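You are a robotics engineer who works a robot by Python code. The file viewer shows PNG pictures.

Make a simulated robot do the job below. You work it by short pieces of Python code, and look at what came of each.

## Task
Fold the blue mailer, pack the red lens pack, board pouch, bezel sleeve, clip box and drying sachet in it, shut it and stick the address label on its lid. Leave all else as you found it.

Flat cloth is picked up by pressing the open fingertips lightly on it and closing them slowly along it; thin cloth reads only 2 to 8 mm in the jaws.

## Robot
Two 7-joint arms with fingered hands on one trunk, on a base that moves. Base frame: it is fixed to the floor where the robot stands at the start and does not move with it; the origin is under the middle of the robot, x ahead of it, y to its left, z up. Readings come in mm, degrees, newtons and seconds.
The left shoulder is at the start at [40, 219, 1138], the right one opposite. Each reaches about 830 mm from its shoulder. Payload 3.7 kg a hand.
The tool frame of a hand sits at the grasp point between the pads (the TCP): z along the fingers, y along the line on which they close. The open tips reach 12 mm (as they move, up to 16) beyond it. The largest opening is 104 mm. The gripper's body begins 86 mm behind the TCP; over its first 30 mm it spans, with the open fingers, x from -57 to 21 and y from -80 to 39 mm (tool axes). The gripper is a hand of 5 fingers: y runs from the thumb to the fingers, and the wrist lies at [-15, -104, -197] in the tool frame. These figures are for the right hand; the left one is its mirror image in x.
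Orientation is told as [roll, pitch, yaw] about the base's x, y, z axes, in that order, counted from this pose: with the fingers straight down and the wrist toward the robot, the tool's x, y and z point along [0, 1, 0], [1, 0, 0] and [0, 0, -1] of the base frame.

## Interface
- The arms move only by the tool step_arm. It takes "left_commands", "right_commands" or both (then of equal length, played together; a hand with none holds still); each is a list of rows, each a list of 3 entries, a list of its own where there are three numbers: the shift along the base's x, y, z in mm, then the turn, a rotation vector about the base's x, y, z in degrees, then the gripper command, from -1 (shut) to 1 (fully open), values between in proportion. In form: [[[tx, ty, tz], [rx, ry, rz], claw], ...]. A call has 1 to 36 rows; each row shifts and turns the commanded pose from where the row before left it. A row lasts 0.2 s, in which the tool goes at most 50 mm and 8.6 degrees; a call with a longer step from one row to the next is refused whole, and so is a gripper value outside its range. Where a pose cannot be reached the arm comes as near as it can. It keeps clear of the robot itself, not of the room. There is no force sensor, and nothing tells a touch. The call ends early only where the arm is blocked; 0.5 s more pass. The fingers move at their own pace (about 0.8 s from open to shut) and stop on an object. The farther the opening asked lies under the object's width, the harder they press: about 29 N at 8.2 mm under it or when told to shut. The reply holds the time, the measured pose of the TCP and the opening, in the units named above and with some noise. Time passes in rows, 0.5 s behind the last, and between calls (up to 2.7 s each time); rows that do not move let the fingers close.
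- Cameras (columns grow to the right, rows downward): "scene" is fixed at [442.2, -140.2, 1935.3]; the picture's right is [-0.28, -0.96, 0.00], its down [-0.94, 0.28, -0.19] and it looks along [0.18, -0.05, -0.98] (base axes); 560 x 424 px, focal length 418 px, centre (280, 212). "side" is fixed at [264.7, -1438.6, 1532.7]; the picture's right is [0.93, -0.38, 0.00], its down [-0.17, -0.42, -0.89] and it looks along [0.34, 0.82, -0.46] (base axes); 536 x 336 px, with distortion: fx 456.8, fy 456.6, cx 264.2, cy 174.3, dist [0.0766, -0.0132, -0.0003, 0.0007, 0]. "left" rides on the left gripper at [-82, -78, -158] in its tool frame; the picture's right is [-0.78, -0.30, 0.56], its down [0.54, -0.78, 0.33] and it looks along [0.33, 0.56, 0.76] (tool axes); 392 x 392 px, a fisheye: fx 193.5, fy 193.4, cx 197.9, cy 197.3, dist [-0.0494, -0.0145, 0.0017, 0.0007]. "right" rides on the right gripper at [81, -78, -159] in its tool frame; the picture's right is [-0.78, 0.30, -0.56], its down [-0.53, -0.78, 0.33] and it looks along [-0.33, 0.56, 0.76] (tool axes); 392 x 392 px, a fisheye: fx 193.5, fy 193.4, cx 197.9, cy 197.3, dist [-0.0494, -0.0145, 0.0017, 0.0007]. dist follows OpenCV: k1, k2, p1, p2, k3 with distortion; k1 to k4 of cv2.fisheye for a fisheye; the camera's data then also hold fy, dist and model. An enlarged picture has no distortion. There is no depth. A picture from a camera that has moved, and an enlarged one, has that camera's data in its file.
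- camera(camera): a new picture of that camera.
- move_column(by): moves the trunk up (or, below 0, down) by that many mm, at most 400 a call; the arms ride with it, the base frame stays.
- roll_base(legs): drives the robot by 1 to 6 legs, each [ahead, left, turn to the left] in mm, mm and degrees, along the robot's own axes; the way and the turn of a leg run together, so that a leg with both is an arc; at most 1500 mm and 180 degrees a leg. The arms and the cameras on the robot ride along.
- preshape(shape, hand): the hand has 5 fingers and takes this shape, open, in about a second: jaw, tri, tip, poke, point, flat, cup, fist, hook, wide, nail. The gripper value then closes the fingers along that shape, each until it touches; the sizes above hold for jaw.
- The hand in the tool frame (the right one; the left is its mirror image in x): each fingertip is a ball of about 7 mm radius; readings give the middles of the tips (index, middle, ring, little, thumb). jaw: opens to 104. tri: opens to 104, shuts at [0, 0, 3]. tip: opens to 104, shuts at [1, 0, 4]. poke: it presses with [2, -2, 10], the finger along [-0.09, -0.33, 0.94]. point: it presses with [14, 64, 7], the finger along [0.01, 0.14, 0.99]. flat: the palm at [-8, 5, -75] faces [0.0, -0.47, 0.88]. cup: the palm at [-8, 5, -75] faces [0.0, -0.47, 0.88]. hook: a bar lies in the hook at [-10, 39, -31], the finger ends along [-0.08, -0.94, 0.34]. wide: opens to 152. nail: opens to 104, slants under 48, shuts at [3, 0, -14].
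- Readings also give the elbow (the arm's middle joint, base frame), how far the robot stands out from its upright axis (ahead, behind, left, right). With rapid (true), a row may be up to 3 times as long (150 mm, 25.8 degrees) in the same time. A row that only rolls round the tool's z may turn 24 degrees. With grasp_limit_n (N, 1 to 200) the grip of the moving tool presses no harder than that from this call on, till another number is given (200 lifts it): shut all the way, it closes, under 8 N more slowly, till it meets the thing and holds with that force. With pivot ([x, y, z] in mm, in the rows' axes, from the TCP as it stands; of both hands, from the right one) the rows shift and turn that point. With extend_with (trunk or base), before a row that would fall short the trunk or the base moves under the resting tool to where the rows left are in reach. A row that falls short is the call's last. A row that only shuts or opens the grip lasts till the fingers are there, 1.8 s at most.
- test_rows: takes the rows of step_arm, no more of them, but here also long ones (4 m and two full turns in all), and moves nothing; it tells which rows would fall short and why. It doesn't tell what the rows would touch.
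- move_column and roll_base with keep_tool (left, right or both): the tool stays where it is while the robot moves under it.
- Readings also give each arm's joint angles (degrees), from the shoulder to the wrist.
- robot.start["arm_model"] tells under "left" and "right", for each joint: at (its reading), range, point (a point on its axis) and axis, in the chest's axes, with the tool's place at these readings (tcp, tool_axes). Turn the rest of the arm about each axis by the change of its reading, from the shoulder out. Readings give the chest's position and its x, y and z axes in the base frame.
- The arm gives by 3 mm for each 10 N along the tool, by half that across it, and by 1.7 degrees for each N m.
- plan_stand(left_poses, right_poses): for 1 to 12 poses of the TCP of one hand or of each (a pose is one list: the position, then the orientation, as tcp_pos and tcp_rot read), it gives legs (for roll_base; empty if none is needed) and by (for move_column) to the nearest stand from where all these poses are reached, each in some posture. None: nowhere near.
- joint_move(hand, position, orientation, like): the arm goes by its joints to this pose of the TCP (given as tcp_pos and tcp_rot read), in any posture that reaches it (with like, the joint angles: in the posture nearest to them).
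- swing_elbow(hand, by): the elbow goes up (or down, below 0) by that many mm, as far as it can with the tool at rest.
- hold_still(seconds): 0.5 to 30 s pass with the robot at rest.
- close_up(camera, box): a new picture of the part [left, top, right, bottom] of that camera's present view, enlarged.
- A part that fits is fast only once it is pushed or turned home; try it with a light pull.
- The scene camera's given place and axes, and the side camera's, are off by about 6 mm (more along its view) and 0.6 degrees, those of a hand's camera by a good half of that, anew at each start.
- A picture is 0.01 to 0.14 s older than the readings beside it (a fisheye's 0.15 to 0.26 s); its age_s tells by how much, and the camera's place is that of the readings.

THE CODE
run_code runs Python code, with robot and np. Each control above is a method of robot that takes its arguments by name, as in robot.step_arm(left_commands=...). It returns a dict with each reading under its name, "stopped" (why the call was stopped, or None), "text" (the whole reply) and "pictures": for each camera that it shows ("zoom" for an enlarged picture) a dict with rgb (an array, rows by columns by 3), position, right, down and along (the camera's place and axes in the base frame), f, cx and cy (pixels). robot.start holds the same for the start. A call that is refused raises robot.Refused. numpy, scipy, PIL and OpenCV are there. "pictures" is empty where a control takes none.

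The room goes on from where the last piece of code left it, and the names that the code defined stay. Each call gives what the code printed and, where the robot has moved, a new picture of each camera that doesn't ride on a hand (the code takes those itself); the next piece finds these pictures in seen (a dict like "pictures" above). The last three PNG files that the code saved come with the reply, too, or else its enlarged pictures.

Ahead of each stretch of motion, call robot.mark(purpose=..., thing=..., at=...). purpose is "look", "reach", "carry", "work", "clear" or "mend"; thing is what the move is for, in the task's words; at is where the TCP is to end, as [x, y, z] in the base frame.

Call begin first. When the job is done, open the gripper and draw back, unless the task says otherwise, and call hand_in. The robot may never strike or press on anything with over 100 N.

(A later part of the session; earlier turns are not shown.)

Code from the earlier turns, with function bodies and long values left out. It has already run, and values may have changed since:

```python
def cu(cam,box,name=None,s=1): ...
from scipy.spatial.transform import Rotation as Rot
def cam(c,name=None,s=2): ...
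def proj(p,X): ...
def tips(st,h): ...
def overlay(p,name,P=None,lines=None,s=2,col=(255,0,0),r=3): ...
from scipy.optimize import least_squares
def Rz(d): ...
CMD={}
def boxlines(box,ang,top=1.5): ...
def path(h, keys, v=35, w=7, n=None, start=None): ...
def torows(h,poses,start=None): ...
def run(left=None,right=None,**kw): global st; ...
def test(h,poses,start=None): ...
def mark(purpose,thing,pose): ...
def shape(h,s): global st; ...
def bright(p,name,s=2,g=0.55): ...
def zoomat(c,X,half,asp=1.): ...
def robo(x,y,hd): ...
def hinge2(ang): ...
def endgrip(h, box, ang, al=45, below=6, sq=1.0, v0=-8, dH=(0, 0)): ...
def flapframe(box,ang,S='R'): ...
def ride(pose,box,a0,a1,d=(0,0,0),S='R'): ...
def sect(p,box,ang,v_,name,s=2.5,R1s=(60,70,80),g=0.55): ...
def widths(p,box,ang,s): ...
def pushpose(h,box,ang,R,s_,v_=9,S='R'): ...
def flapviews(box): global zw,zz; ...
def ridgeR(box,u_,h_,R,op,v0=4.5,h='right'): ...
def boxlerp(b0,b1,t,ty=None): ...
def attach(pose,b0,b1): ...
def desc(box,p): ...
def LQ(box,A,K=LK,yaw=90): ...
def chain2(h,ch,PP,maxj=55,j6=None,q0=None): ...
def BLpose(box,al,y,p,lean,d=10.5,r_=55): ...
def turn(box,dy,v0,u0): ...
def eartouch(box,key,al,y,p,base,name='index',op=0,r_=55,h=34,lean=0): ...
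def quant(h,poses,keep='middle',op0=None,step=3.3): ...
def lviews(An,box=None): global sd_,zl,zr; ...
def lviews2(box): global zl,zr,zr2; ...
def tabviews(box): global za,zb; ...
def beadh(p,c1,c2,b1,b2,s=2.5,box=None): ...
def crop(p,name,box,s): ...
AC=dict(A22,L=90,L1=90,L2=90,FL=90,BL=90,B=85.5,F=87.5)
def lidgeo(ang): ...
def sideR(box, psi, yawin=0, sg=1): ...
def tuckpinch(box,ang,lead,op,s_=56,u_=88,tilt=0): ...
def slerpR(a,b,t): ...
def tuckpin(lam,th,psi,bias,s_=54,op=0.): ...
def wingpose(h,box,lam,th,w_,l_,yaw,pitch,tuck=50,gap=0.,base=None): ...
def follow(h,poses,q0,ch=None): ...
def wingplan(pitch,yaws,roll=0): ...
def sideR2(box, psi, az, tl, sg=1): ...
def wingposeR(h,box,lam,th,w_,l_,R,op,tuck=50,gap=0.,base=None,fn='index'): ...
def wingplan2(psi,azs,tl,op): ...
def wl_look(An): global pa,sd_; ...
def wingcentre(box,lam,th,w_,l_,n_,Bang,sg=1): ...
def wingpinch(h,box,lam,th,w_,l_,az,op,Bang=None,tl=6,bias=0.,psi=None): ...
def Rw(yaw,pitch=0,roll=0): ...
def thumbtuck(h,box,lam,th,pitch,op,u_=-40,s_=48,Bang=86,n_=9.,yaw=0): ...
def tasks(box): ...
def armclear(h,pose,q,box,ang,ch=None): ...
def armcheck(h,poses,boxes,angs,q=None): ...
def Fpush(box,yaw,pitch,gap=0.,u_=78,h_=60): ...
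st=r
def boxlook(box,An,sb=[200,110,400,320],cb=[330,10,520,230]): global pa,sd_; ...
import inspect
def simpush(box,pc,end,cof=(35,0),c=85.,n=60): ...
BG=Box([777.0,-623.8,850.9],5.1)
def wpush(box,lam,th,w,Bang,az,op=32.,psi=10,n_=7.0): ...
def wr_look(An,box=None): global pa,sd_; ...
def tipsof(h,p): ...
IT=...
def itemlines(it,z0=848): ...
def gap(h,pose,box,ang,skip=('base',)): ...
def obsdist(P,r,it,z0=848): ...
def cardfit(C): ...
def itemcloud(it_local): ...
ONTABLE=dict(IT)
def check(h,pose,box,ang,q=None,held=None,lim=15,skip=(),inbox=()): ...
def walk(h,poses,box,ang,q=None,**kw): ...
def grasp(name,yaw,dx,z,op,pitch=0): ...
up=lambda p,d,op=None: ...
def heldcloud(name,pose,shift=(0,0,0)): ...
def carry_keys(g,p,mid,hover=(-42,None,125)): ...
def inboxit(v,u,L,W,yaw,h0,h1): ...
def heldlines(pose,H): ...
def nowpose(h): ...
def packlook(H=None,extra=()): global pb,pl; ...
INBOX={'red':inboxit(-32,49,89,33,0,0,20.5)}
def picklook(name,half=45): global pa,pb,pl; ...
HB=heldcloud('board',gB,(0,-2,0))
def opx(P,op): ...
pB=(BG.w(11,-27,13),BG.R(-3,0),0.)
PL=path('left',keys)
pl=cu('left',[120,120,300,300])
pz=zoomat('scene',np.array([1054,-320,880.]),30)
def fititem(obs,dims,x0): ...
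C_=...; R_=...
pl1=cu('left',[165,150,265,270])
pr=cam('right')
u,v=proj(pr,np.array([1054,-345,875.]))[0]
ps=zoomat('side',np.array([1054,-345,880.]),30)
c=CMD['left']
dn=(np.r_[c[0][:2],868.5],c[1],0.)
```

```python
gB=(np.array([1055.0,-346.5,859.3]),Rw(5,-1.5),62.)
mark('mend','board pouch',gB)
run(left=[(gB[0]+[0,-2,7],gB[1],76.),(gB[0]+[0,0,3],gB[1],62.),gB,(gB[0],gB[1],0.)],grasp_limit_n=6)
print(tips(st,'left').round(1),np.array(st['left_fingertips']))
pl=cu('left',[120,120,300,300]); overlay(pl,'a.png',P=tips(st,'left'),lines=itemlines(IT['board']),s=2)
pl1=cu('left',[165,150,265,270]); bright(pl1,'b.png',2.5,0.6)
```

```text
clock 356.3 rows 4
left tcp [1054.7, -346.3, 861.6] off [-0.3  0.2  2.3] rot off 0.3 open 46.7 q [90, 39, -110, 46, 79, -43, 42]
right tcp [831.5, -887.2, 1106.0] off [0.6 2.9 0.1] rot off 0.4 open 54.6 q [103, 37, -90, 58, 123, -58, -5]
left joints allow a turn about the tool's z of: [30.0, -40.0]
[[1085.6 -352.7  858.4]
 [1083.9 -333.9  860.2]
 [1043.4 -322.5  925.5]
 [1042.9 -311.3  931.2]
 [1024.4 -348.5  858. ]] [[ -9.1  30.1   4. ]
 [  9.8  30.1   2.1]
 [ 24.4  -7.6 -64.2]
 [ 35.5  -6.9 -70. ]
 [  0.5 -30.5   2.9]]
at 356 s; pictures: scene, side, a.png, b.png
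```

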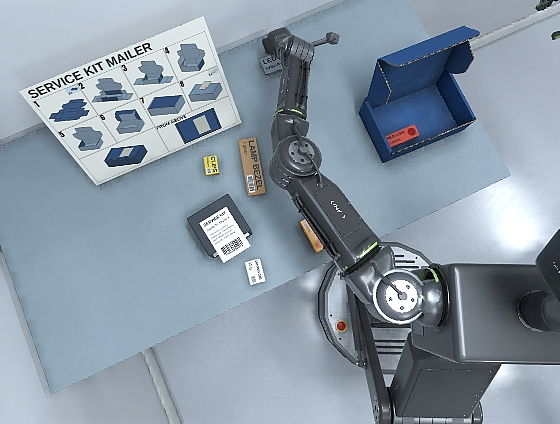

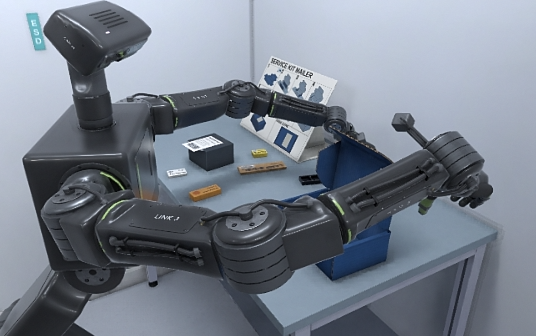

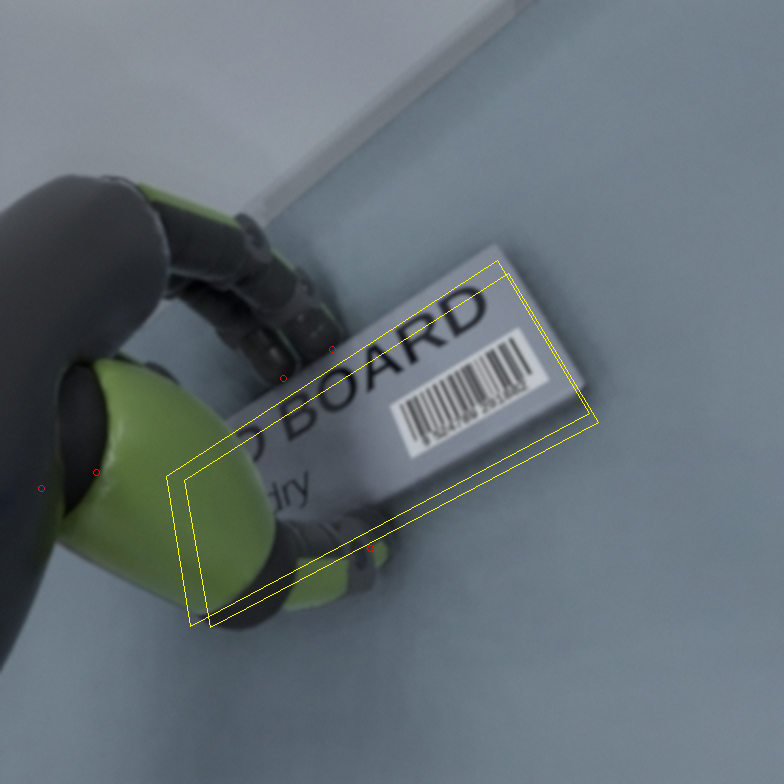

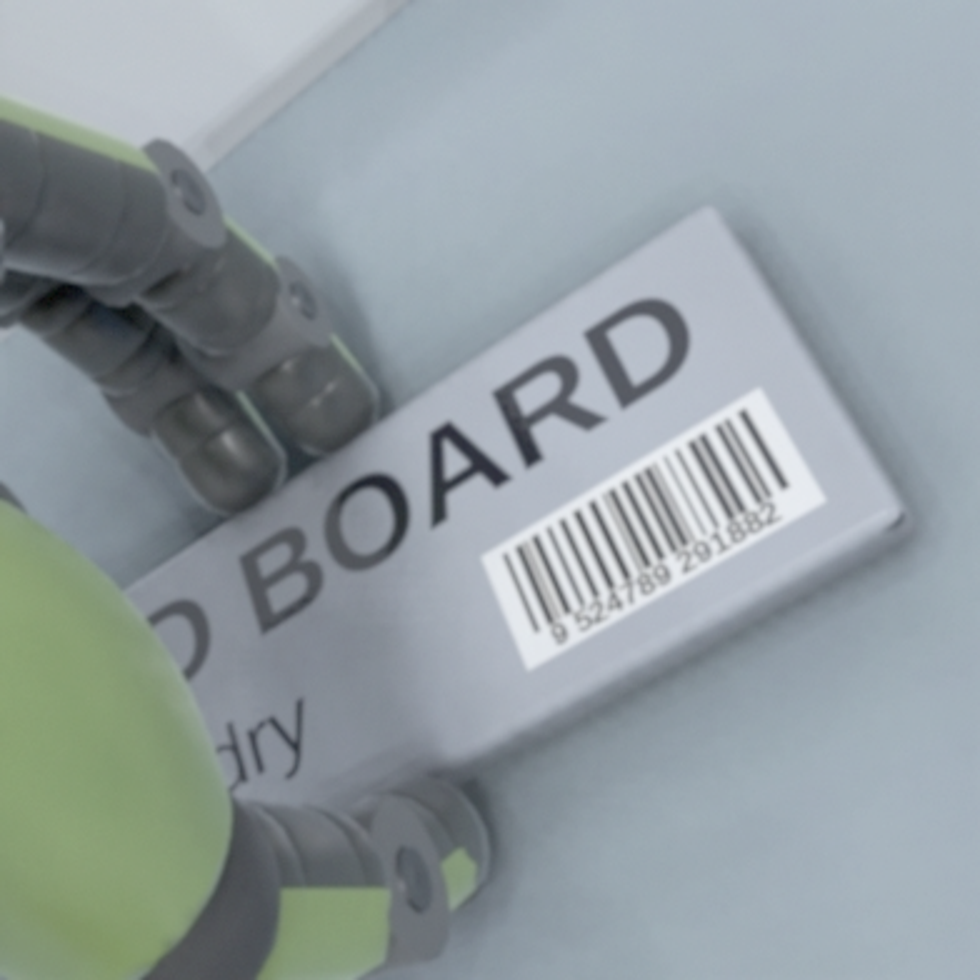

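```python
g0=(gB[0],gB[1],0.)
mark('carry','board pouch',pB)
run(left=[up(g0,5),up(g0,15),up(g0,30)])
HB=heldcloud('board',(gB[0]+[0,0,2.3],gB[1],0),(0.5,-2,0))
pl=cu('left',[120,120,300,300]); overlay(pl,'a.png',P=tips(st,'left'),lines=heldlines(nowpose('left'),HB),s=2)
pz=zoomat('scene',np.array([1054,-320,880.]),30); overlay(pz,'b.png',lines=heldlines(nowpose('left'),HB),s=2)
print(np.array(st['left_fingertips']))
```

```text
clock 357.6 rows 3
left tcp [1056.2, -346.6, 890.3] off [ 1.2 -0.1  1. ] rot off 0.3 open 43.8 q [92, 41, -109, 48, 78, -46, 42]
right tcp [832.3, -886.8, 1105.9] off [1.4 3.3 0. ] rot off 0.4 open 54.6 q [103, 37, -90, 58, 123, -58, -5]
left joints allow a turn about the tool's z of: [40.0, -40.0]
[[ -9.1  28.3   4.8]
 [  8.7  29.2   3.7]
 [ 24.5  -3.9 -65.7]
 [ 36.9  -6.3 -69.8]
 [ -0.2 -28.8   3.2]]
at 358 s; pictures: scene, side, a.png, b.png
```

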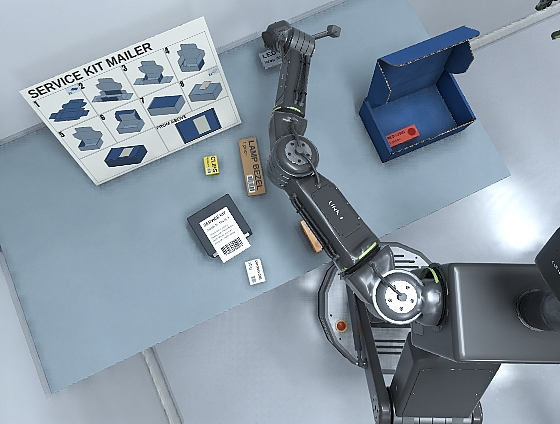

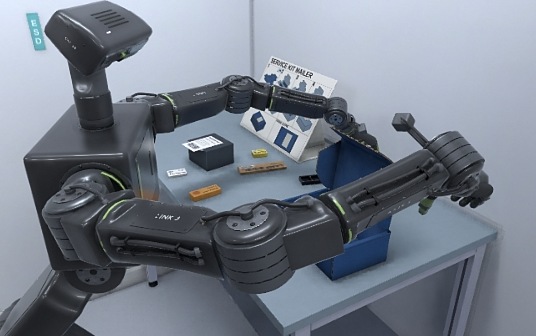

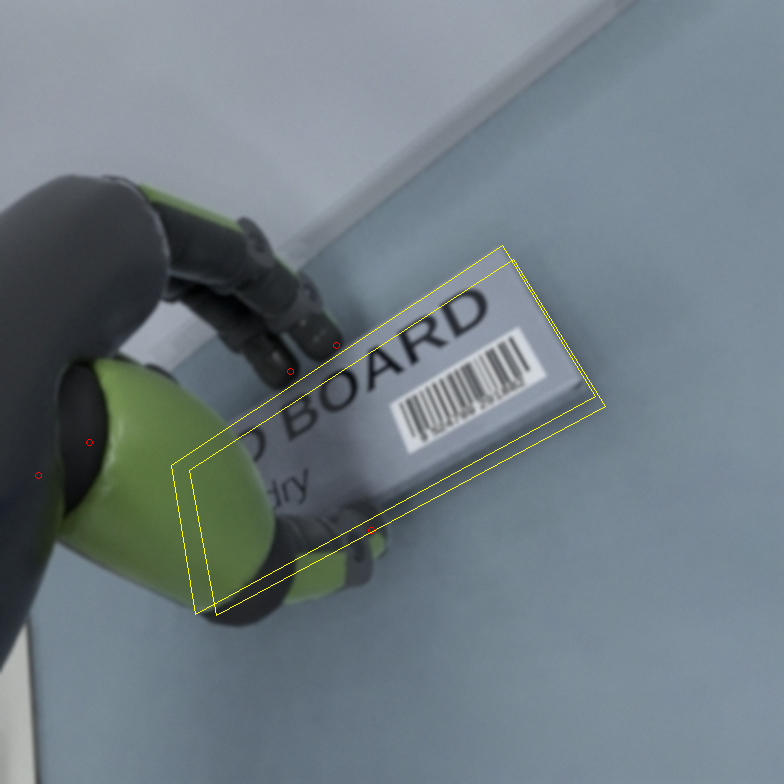

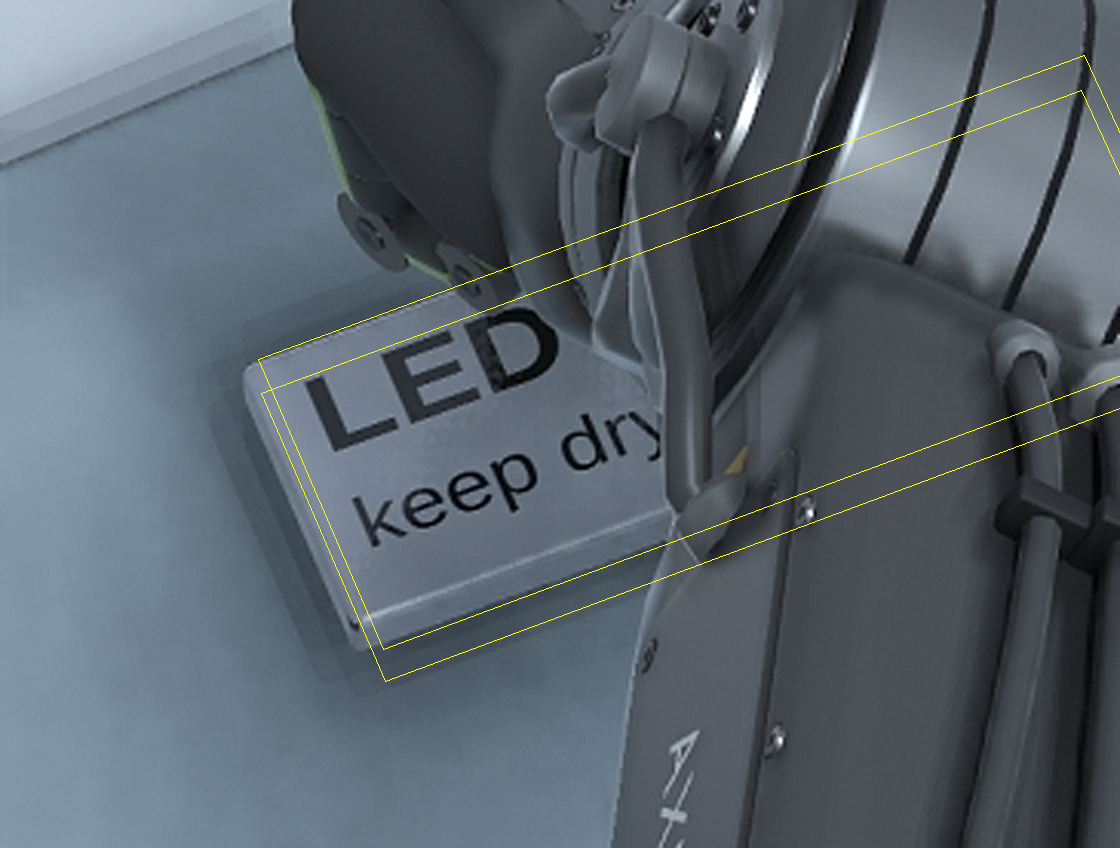

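```python
pB=(BG.w(11,-22,16),BG.R(-3,0.5),0.)
keys=[((g0[0]+[-30,-4,85],g0[1],0.),30),((BG.w(70,245,124),Rw(5,-1),0.),40),((BG.w(-45,165,130),BG.R(-2,0),0.),40),((BG.w(-50,30,124),pB[1],0.),40),((BG.w(-22,-18,100),pB[1],0.),34),((BG.w(8,-22,46),pB[1],0.),26)]
PL=path('left',keys)
q=walk('left',opx(PL[8:]+[pB],46.),BG,AC,held=HB,lim=20,inbox=INBOX)
r_=robot.test_rows(left_commands=torows('left',PL+[pB]))
if 'every row is in reach' in r_['text']:
    run(left=PL); packlook(HB); print(np.array(st['left_fingertips']))
else: print(r_['text'])
```

```text
[768, -400, 978] 46 [104, 68, -97, 130, 60, -87, 84] 14 
[734, -428, 980] 46 [99, 64, -91, 135, 61, -94, 91] 9 
[718, -459, 981] 46 [96, 57, -86, 136, 61, -99, 96] 8 
[718, -494, 981] 46 [93, 49, -84, 132, 61, -103, 99] 12 
[720, -535, 979] 46 [91, 41, -82, 127, 59, -106, 100] 9 WL:middle 16
[722, -576, 977] 46 [89, 32, -80, 121, 57, -108, 100] 7 
[727, -609, 973] 46 [87, 26, -79, 115, 55, -109, 99] 6 
[747, -638, 959] 46 [84, 22, -79, 107, 50, -107, 96] 8 
[763, -644, 943] 46 [82, 21, -80, 103, 48, -104, 94] 11 
[776, -645, 922] 46 [80, 21, -81, 101, 45, -101, 92] 14 
[787, -645, 897] 46 [77, 21, -82, 98, 42, -98, 91] 17 B:middle 17 | lid:middle 17 | red:ITEM 13
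[790, -645, 867] 46 [74, 21, -83, 97, 39, -95, 91] 20 base:ITEM 2 | B:middle 11 | lid:middle 19 | red:ITEM 2 | table:ITEM 4
clock 362.5 rows 19
left tcp [785.8, -644.2, 897.8] off [-1.1  0.8  0.9] rot off 0.3 open 41.9 q [101, 20, -111, 100, 61, -78, 107]
right tcp [832.7, -890.5, 1106.5] off [ 1.8 -0.4  0.6] rot off 0.4 open 54.6 q [103, 37, -90, 58, 123, -57, -5]
left joints allow a turn about the tool's z of: [180.0, -120.0]
[[ 34.6 -31.8  41.8]
 [ 35.5 -12.9  42.6]
 [  5.2   3.8 112.6]
 [  3.6  16.3 116.6]
 [-22.2 -21.2  44. ]]
[[ -9.1  28.3   4.8]
 [  9.8  28.1   3.9]
 [ 24.5  -3.9 -65.7]
 [ 36.9  -6.3 -69.8]
 [ -1.7 -29.1   3.3]]
at 362 s; pictures: scene, side, a.png, b.png
```

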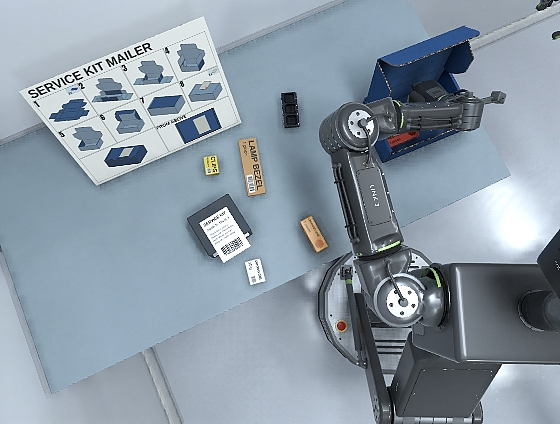

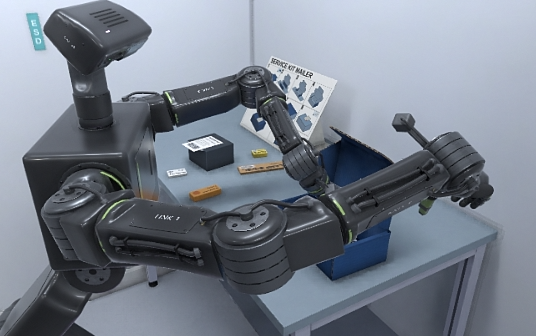

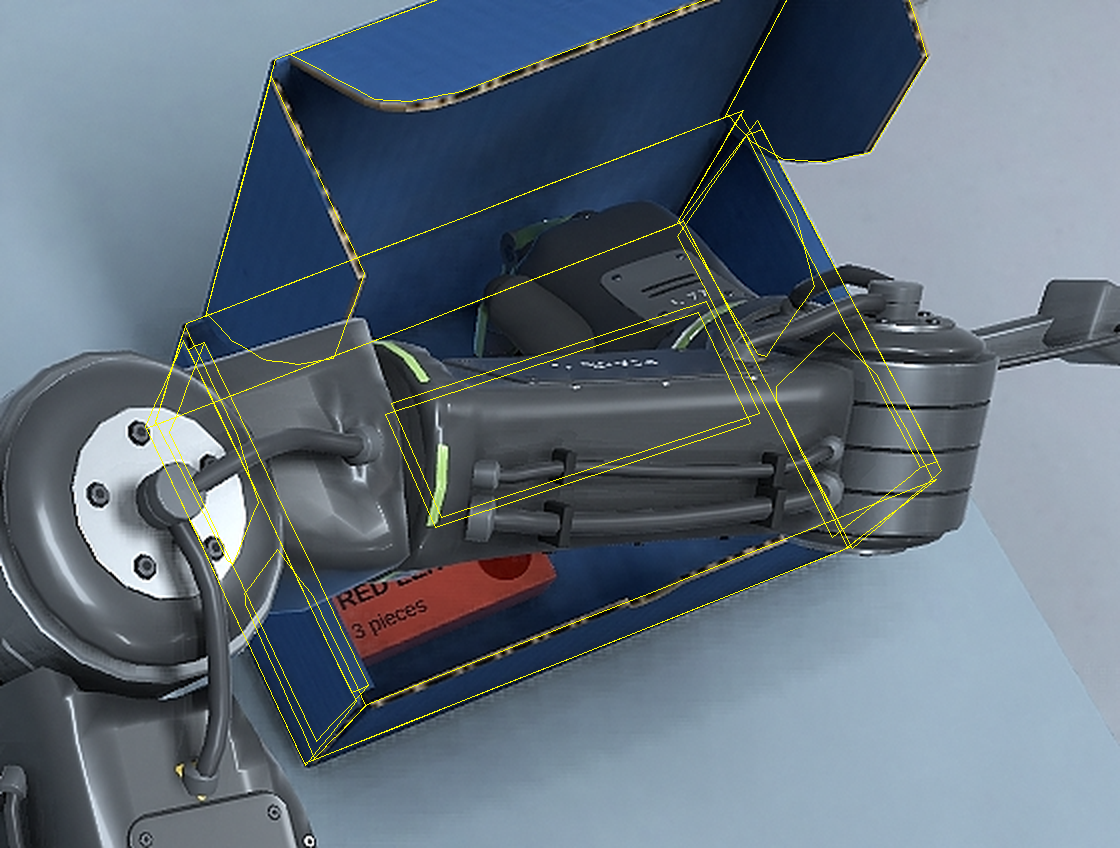

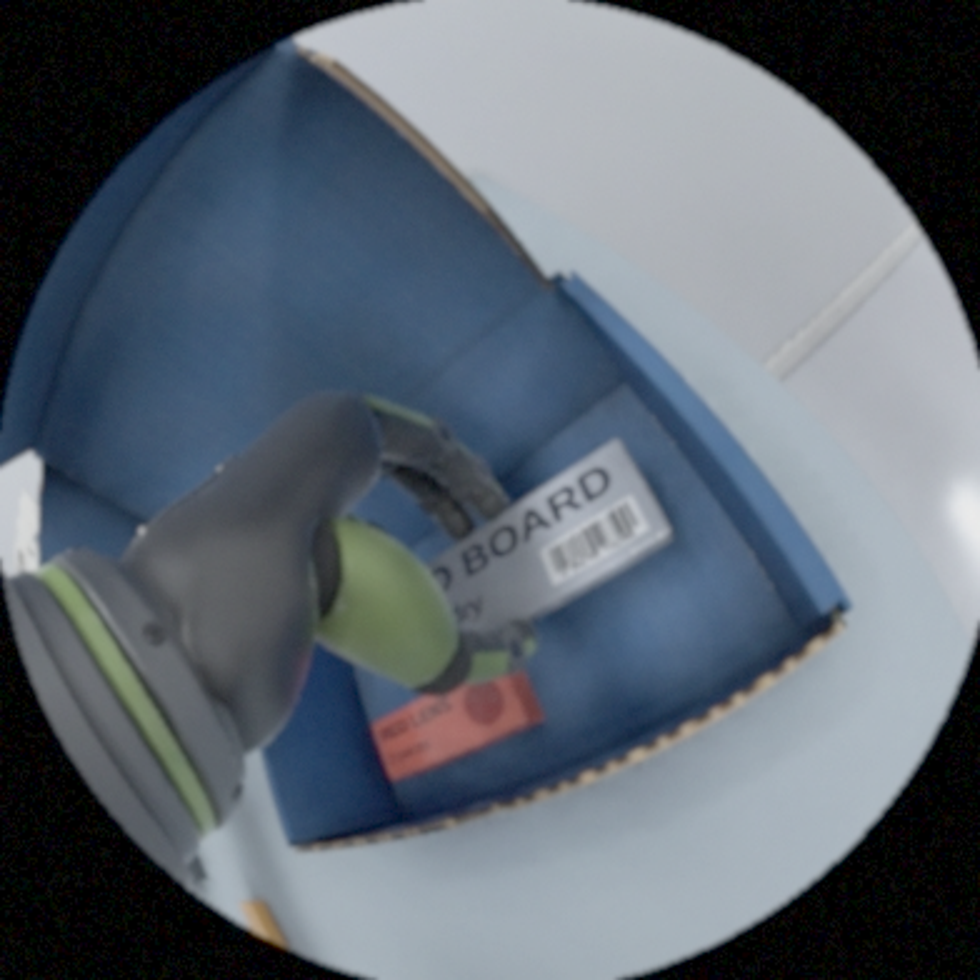

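```python
pB=(BG.w(14,-22,15.5),BG.R(-3,0.5),0.)
Pd=path('left',[(up(pB,12),20),(pB,12)])
rel=(pB[0],pB[1],57.)
INBOX['board']=inboxit(13,-21,134,51,-3,0,9)
gZ=grasp('bezel',-96.4,0,859.5,64.,pitch=-1); gZ=(gZ[0]+[0,-2,0],gZ[1],gZ[2])
x1=(BG.w(9,-22,45),pB[1],57.); x2=(BG.w(-26,-8,112),BG.R(-8,0),57.); x3=(BG.w(-52,120,132),BG.R(-28,0),57.)
x4=(np.array([745,-330,978.]),Rw(-62,0),64.); x5=(gZ[0]+[-4,-22,80],Rw(-92,-1),64.); x6=up(gZ,26)
Px=quant('left',path('left',[(x1,26),(x2,38),(x3,45,8),(x4,47,8),(x5,45,8),(x6,30)],start=rel),keep=None,op0=57.)
q=walk('left',Pd+[rel]+Px+[gZ],BG,AC,lim=25,inbox=INBOX)
test('left',Pd+[rel]+Px+[gZ])
```

```text
[793, -644, 878] 0 [98, 19, -112, 97, 58, -78, 106] 35 base:middleN 13 | B:middle 21 | lid:middle 23 | board:middleN 4 | table:middleN 16
[793, -644, 866] 0 [97, 19, -112, 96, 57, -77, 107] 35 base:middleN 1 | B:middle 20 | lid:middle 24 | red:thumb 22 | board:thumbN -5 | table:middleN 4
[793, -644, 866] 57 [97, 19, -112, 96, 57, -77, 107] 35 base:middleN 1 | B:middle 5 | lid:middle 14 | red:thumb 16 | board:thumb 2 | table:middleN 4
[790, -645, 888] 57 [99, 19, -111, 98, 59, -78, 106] 36 base:middleN 23 | B:middle 11 | lid:middle 11 | red:thumb 21 | board:middleN 18
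[780, -644, 917] 57 [103, 20, -110, 101, 63, -80, 106] 35 lid:middle 23
[762, -639, 951] 57 [108, 22, -109, 106, 66, -81, 105] 34 F:thumbN 24
[746, -628, 967] 57 [112, 24, -110, 111, 68, -80, 104] 33 
[732, -595, 975] 57 [118, 31, -114, 120, 68, -75, 101] 24 
[719, -549, 981] 57 [119, 43, -113, 128, 66, -73, 92] 16 WL:little 18
[715, -507, 983] 57 [119, 55, -113, 133, 66, -69, 79] 11 WL:middle 18
[716, -473, 983] 57 [118, 65, -111, 135, 68, -66, 63] 9 
[721, -441, 982] 57 [114, 75, -106, 133, 74, -63, 45] 11 
[727, -409, 981] 61 [98, 82, -89, 130, 81, -62, 25] 14 
[734, -378, 980] 61 [135, 86, -128, 125, 93, -57, 6] 19 
[742, -346, 979] 61 [10, 88, -2, 119, 100, -62, -12] 25 
[748, -313, 977] 61 [3, 79, 13, 112, 102, -75, -27] 32 
[757, -276, 971] 61 [3, 76, 15, 103, 106, -83, -42] 32 
[765, -239, 962] 61 [9, 74, 11, 93, 108, -92, -57] 23 
[773, -208, 950] 61 [16, 72, 7, 84, 106, -99, -69] 16 
[777, -189, 936] 61 [20, 73, 1, 78, 107, -101, -78] 14 
[779, -176, 914] 61 [21, 72, -3, 74, 107, -101, -84] 14 
[780, -170, 885] 61 [20, 71, -6, 71, 107, -99, -89] 16 bezel:thumb 20 | table:middleN 25
[780, -170, 860] 64 [18, 70, -7, 69, 106, -97, -92] 18 bezel:thumb 5 | table:middleN -1
every row is in reach
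left fingertips at the last pose, as now bent (base frame): [[768.0, -196.0, 857.0], [786.0, -198.0, 857.0], [805.0, -167.0, 926.0], [818.0, -166.0, 930.0], [782.0, -141.0, 857.0]]
at 362 s; pictures: scene, side
```

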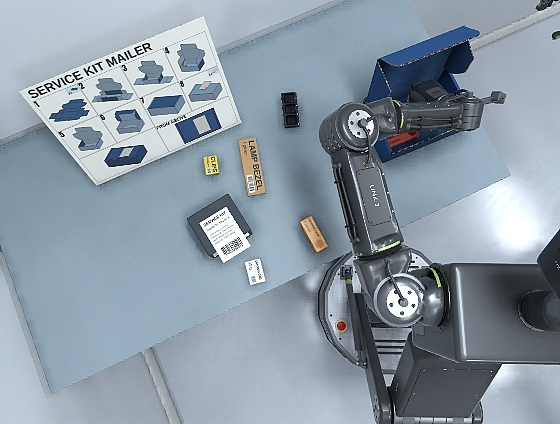

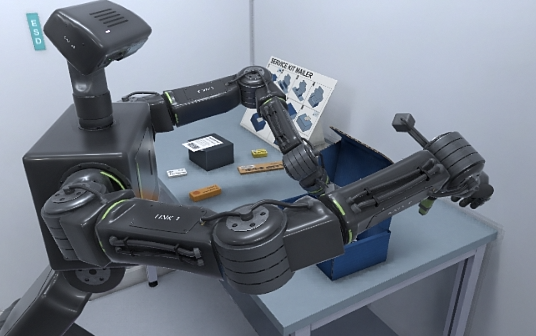

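```python
mark('carry','board pouch',pB)
if run(left=Pd+[rel]):
    mark('reach','bezel sleeve',gZ)
    run(left=Px)
picklook('bezel')
```

```text
clock 364.1 rows 3
left tcp [792.7, -644.3, 867.6] off [-0.2  0.2  1.2] rot off 0.3 open 58.3 q [98, 19, -113, 98, 57, -76, 108]
right tcp [832.7, -890.6, 1106.5] off [ 1.8 -0.5  0.6] rot off 0.4 open 54.6 q [103, 37, -90, 58, 123, -57, -5]
left joints allow a turn about the tool's z of: [60.0, -110.0]
clock 369.0 rows 19
left tcp [781.0, -169.1, 885.2] off [ 0.9  0.8 -0.3] rot off 0.3 open 62.2 q [98, 83, -111, 70, 134, -82, -99]
right tcp [833.6, -886.3, 1105.4] off [ 2.7  3.8 -0.5] rot off 0.3 open 54.6 q [102, 37, -90, 58, 123, -57, -5]
left joints allow a turn about the tool's z of: [90.0, -240.0]
[[ 768.  -205.   881.6]
 [ 785.5 -207.6  882.1]
 [ 806.7 -163.7  939.3]
 [ 818.3 -164.4  947. ]
 [ 785.2 -130.4  881.5]]
at 369 s; pictures: scene, side, a.png, b.png, c.png
```

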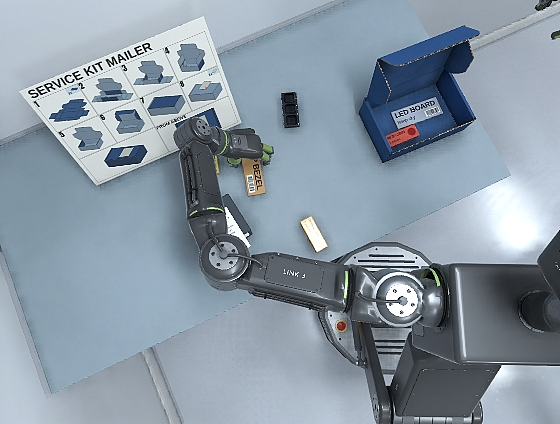

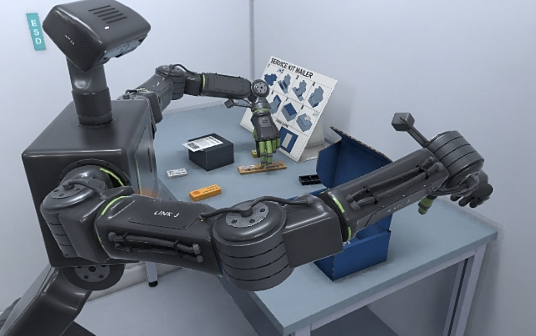

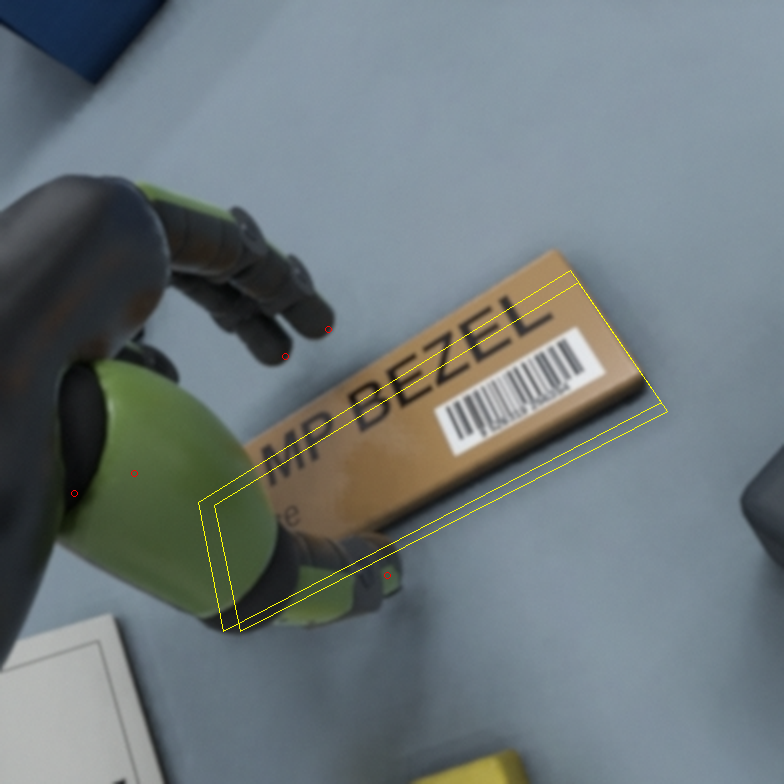

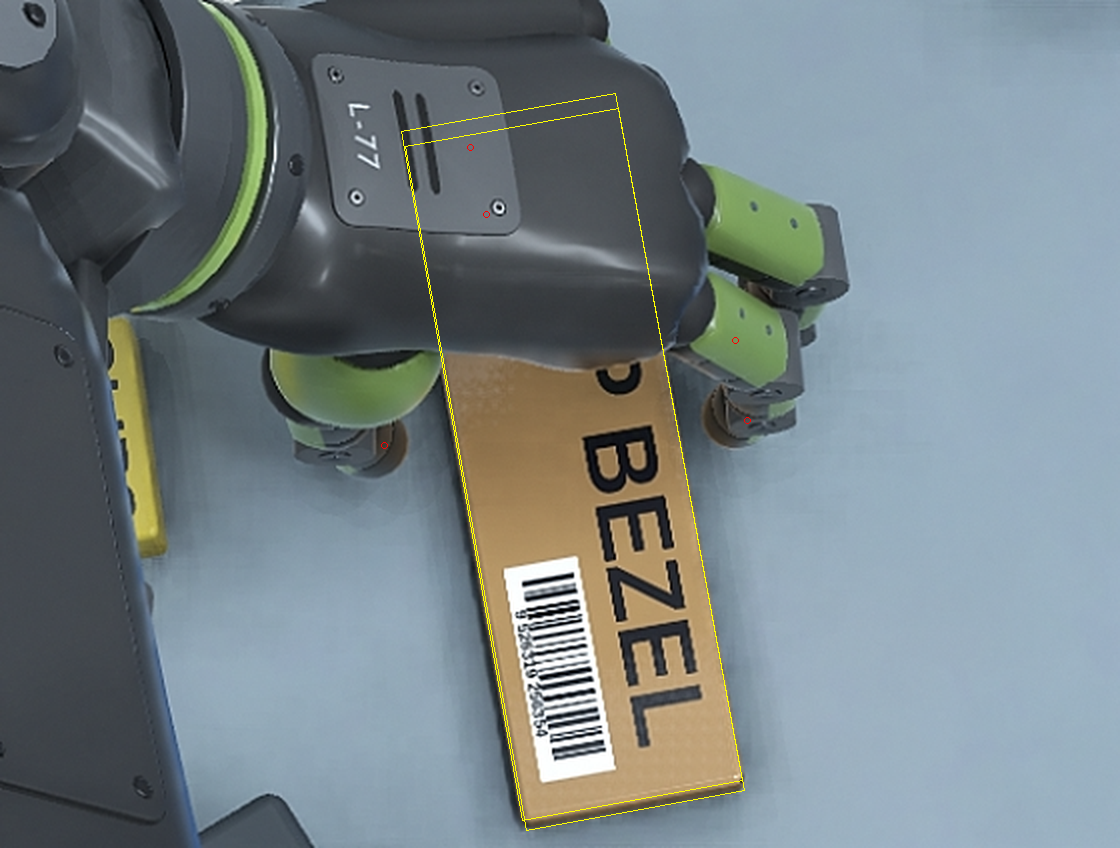

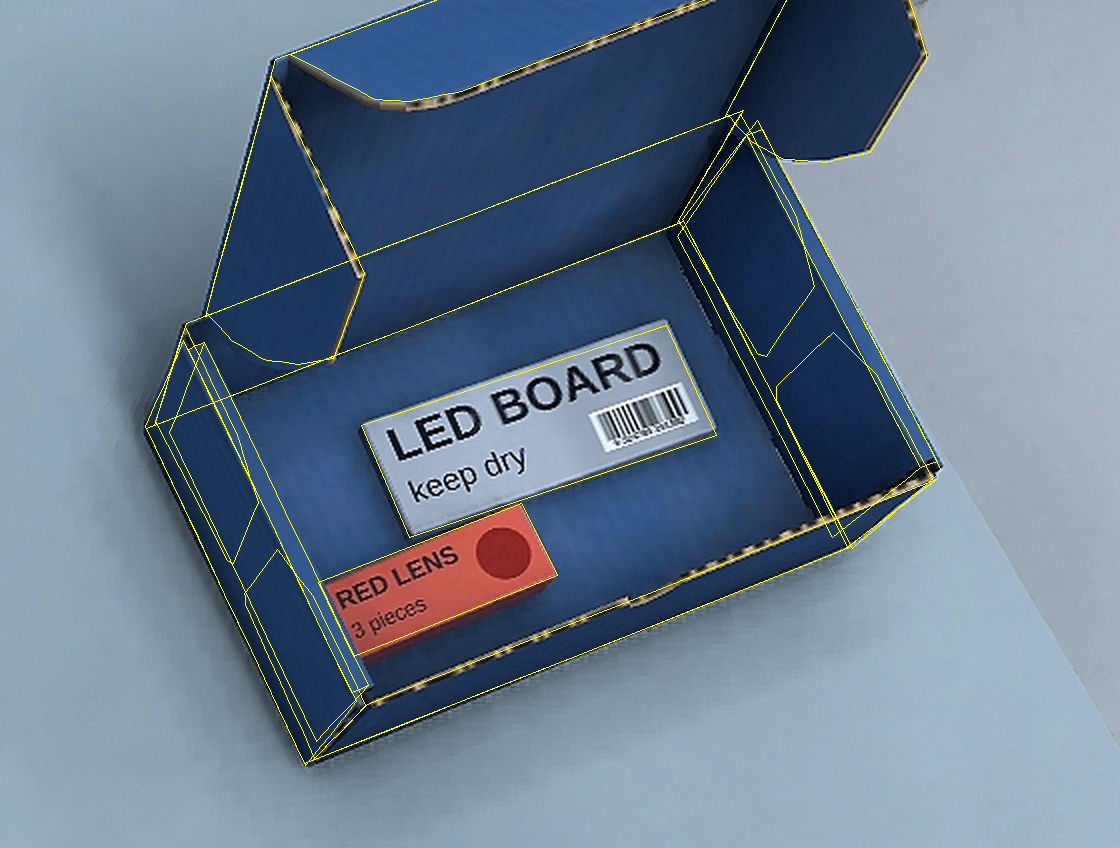

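```python
gZ=(gZ[0]+[0,-1,-0.3],gZ[1],CMD['left'][2])
P=opx(path('left',[(up(gZ,10),17),(gZ,10)]),gZ[2])
g0=(gZ[0],gZ[1],0.)
run(left=P+[g0],grasp_limit_n=6)
print(tips(st,'left').round(1)); zg=st['left_tcp_pos'][2]
pZ=(BG.w(14,-12,24.5),BG.R(-2,0),0.)
if 38<st['left_opening']<52:
    mark('carry','bezel sleeve',pZ)
    run(left=[up(g0,5),up(g0,15),up(g0,30)])
HZ=heldcloud('bezel',(np.r_[gZ[0][:2],zg],gZ[1],0),(0,-3,0)); ONTABLE.pop('bezel',None)
pl=cu('left',[120,120,300,300]); overlay(pl,'a.png',P=tips(st,'left'),lines=heldlines(nowpose('left'),HZ),s=2)
pz=zoomat('side',np.array([780,-170,880.]),35); overlay(pz,'b.png',lines=heldlines(nowpose('left'),HZ),s=2)
print(np.array(st['left_fingertips']))
```

```text
clock 371.5 rows 3
left tcp [782.9, -169.6, 861.2] off [2.8 1.3 2. ] rot off 0.4 open 41.0 q [94, 82, -112, 69, 136, -78, -102]
right tcp [833.3, -886.1, 1105.6] off [ 2.4  4.  -0.3] rot off 0.3 open 54.6 q [102, 37, -90, 58, 123, -57, -5]
left joints allow a turn about the tool's z of: [90.0, -240.0]
[[ 772.1 -190.6  858. ]
 [ 789.5 -192.6  857.6]
 [ 808.5 -164.7  920.9]
 [ 818.6 -164.2  926.9]
 [ 786.8 -131.9  857.6]]
clock 372.6 rows 3
left tcp [780.5, -170.1, 890.6] off [0.4 0.8 1.4] rot off 0.3 open 40.1 q [97, 84, -109, 71, 133, -82, -98]
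right tcp [833.3, -886.5, 1105.7] off [ 2.4  3.6 -0.2] rot off 0.4 open 54.6 q [102, 37, -90, 58, 123, -57, -5]
left joints allow a turn about the tool's z of: [90.0, -240.0]
[[ -9.7  21.9   3.9]
 [  8.1  22.6   3.8]
 [ 24.6  -4.4 -65.6]
 [ 36.9  -5.6 -70.6]
 [  0.3 -36.1   3.1]]
at 373 s; pictures: scene, side, a.png, b.png
```

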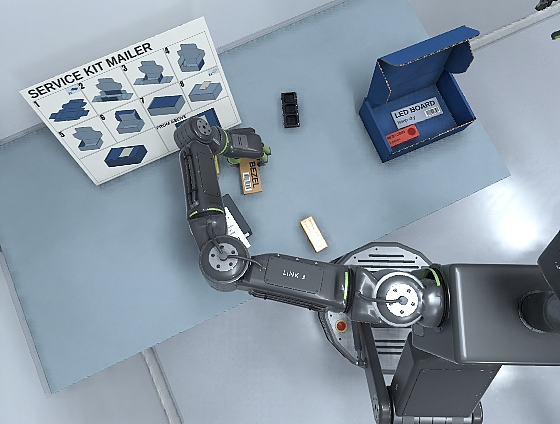

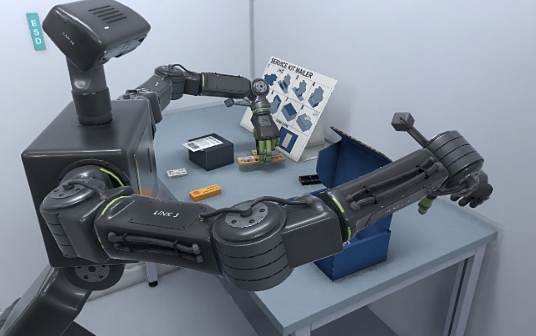

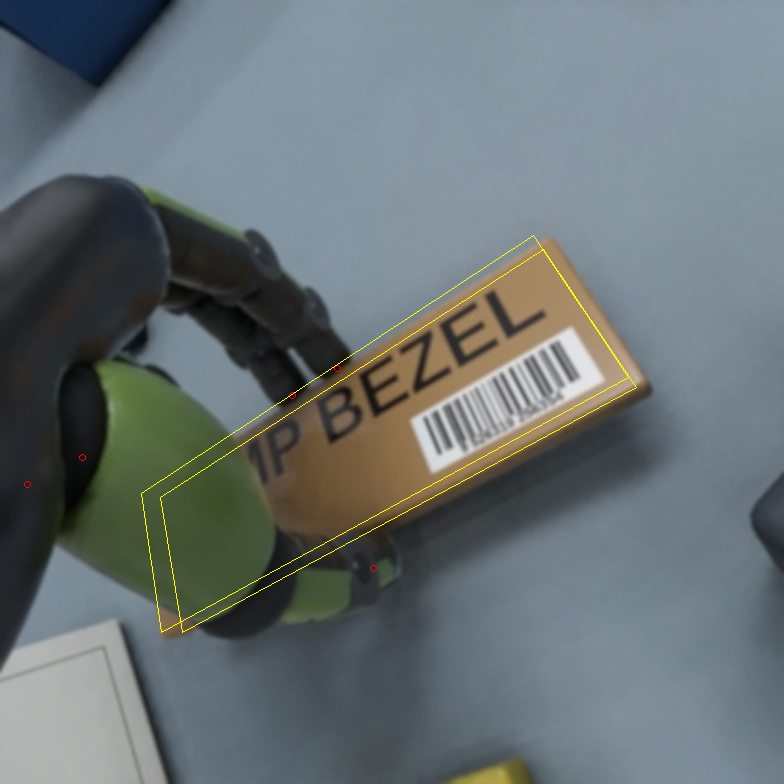

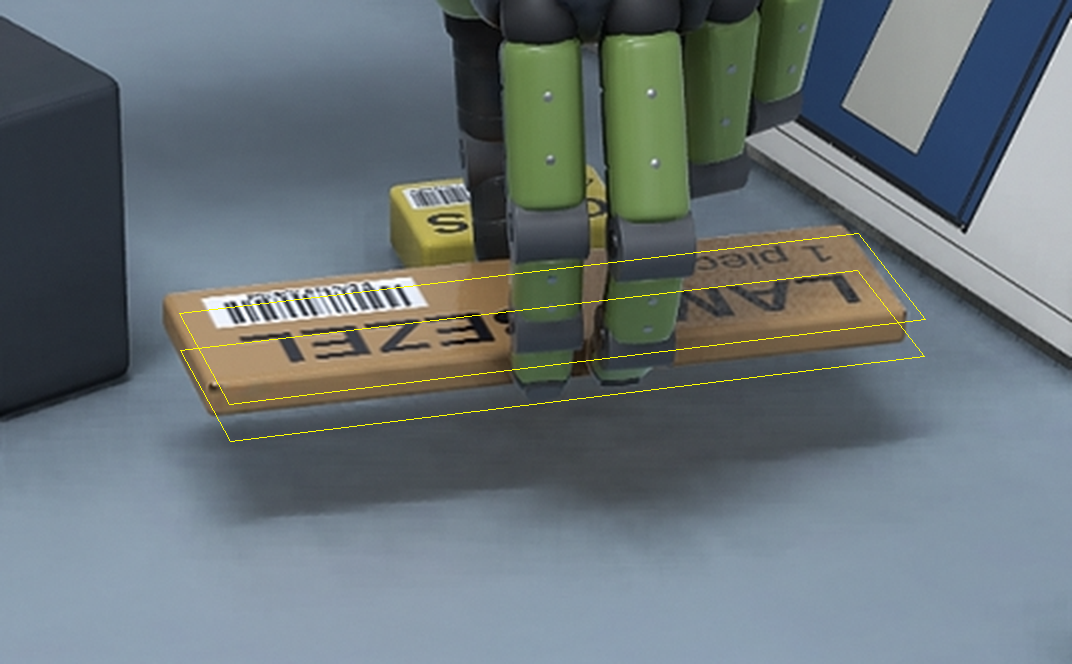

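```python
HZ=HZ-HZ.mean(0)*[1,1,0]+[-2.5,-7,0]
pZ=(BG.w(17,-10,22.5),BG.R(-3.5,-0.5),0.)
print(BG.l(pZ[0]+HZ@pZ[1].T).min(0),BG.l(pZ[0]+HZ@pZ[1].T).max(0))
keys=[((g0[0]+[-4,-26,82],Rw(-90,-1),0.),30,7),((np.array([742,-330,980.]),Rw(-58,0),0.),40,7),((BG.w(-56,130,134),BG.R(-24,0),0.),40,7),((BG.w(-44,14,124),BG.R(-6,0),0.),38,7),((BG.w(-16,-8,100),pZ[1],0.),32),((BG.w(13,-10,52),pZ[1],0.),26)]
PL=path('left',keys)
q=walk('left',opx(PL+[pZ],36.),BG,AC,held=HZ,lim=25,inbox=INBOX)
test('left',PL+[pZ])
```

```text
[-18.6 -91.9   9. ] [38.5 67.7 18.4]
[779, -182, 920] 36 [96, 86, -101, 76, 130, -83, -90] 32 
[776, -197, 942] 36 [111, 87, -113, 81, 129, -81, -82] 34 
[771, -219, 954] 36 [120, 90, -119, 88, 126, -78, -72] 28 
[764, -247, 965] 36 [132, 92, -127, 97, 120, -73, -58] 20 
[755, -279, 973] 36 [146, 94, -138, 106, 112, -70, -41] 9 
[746, -311, 978] 36 [86, 93, -80, 114, 108, -62, -26] 30 
[740, -341, 981] 36 [17, 95, -12, 121, 102, -55, -10] 23 
[732, -370, 982] 36 [21, 79, -7, 126, 85, -71, 8] 18 
[725, -398, 983] 36 [30, 69, -12, 131, 73, -83, 22] 13 
[718, -427, 984] 36 [41, 63, -23, 135, 65, -90, 37] 9 
[713, -458, 985] 36 [50, 56, -33, 136, 58, -98, 49] 8 
[710, -489, 985] 36 [56, 47, -41, 136, 52, -107, 59] 8 
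[711, -525, 984] 36 [60, 37, -46, 132, 45, -115, 67] 0 
[717, -567, 982] 36 [74, 34, -65, 125, 48, -111, 83] 4 
[727, -603, 977] 36 [80, 27, -73, 117, 49, -111, 91] 4 
[743, -625, 968] 36 [78, 23, -73, 111, 45, -111, 91] 4 
[765, -633, 947] 36 [76, 22, -73, 105, 41, -107, 89] 8 R1:ITEM 24 | R2:ITEM 24
[780, -633, 926] 36 [74, 22, -74, 102, 39, -104, 87] 11 R1:ITEM 23 | R2:ITEM 22
[791, -633, 903] 36 [71, 23, -75, 100, 36, -100, 86] 15 B:middle 18 | lid:middle 16 | R2:ITEM 22 | red:ITEM 18
[795, -632, 873] 36 [68, 23, -76, 98, 33, -97, 86] 18 base:middleN 9 | B:middle 9 | lid:middle 15 | R2:ITEM 22 | red:ITEM 3 | board:ITEM 0 | table:middleN 12
every row is in reach
left fingertips at the last pose, as now bent (base frame): [[817.0, -640.0, 870.0], [816.0, -623.0, 870.0], [788.0, -607.0, 939.0], [787.0, -595.0, 945.0], [758.0, -633.0, 871.0]]
at 373 s; pictures: scene, side
```

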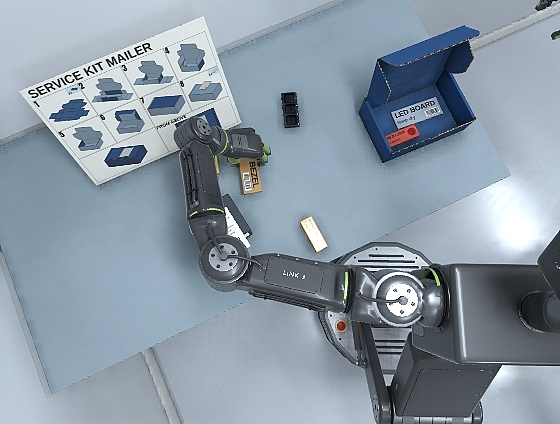

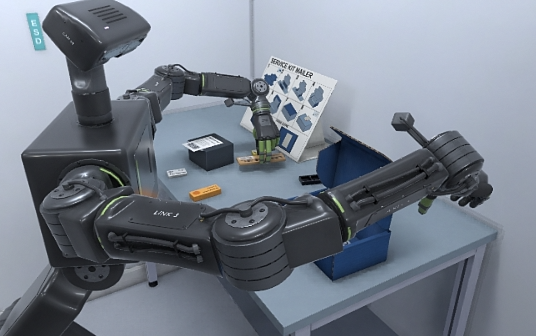

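```python
run(left=PL); packlook(HZ); print(np.array(st['left_fingertips']))
pl=cam('left'); overlay(pl,'c.png',lines=boxlines(BG,AC,0)+heldlines(nowpose('left'),HZ)+[l for it,z0 in INBOX.values() for l in itemlines(it,z0)[:1]],s=2.5)
```

```text
clock 376.9 rows 19
left tcp [790.6, -633.9, 903.3] off [-0.2 -1.3  0.4] rot off 0.6 open 40.3 q [96, 23, -105, 102, 55, -83, 104]
right tcp [832.9, -889.6, 1106.3] off [2.  0.5 0.4] rot off 0.3 open 54.6 q [102, 37, -90, 59, 123, -57, -5]
left joints allow a turn about the tool's z of: [190.0, -120.0]
[[ 33.8 -22.5  48.7]
 [ 36.3  -3.6  48.8]
 [ 10.   14.  117.4]
 [ 10.2  26.4 124.5]
 [-23.3  -8.4  48.9]]
[[ -9.7  21.9   3.9]
 [  9.3  23.    3.8]
 [ 25.   -3.8 -65. ]
 [ 37.4  -4.4 -72.2]
 [  0.3 -36.1   3.1]]
at 377 s; pictures: scene, side, a.png, b.png, c.png
```

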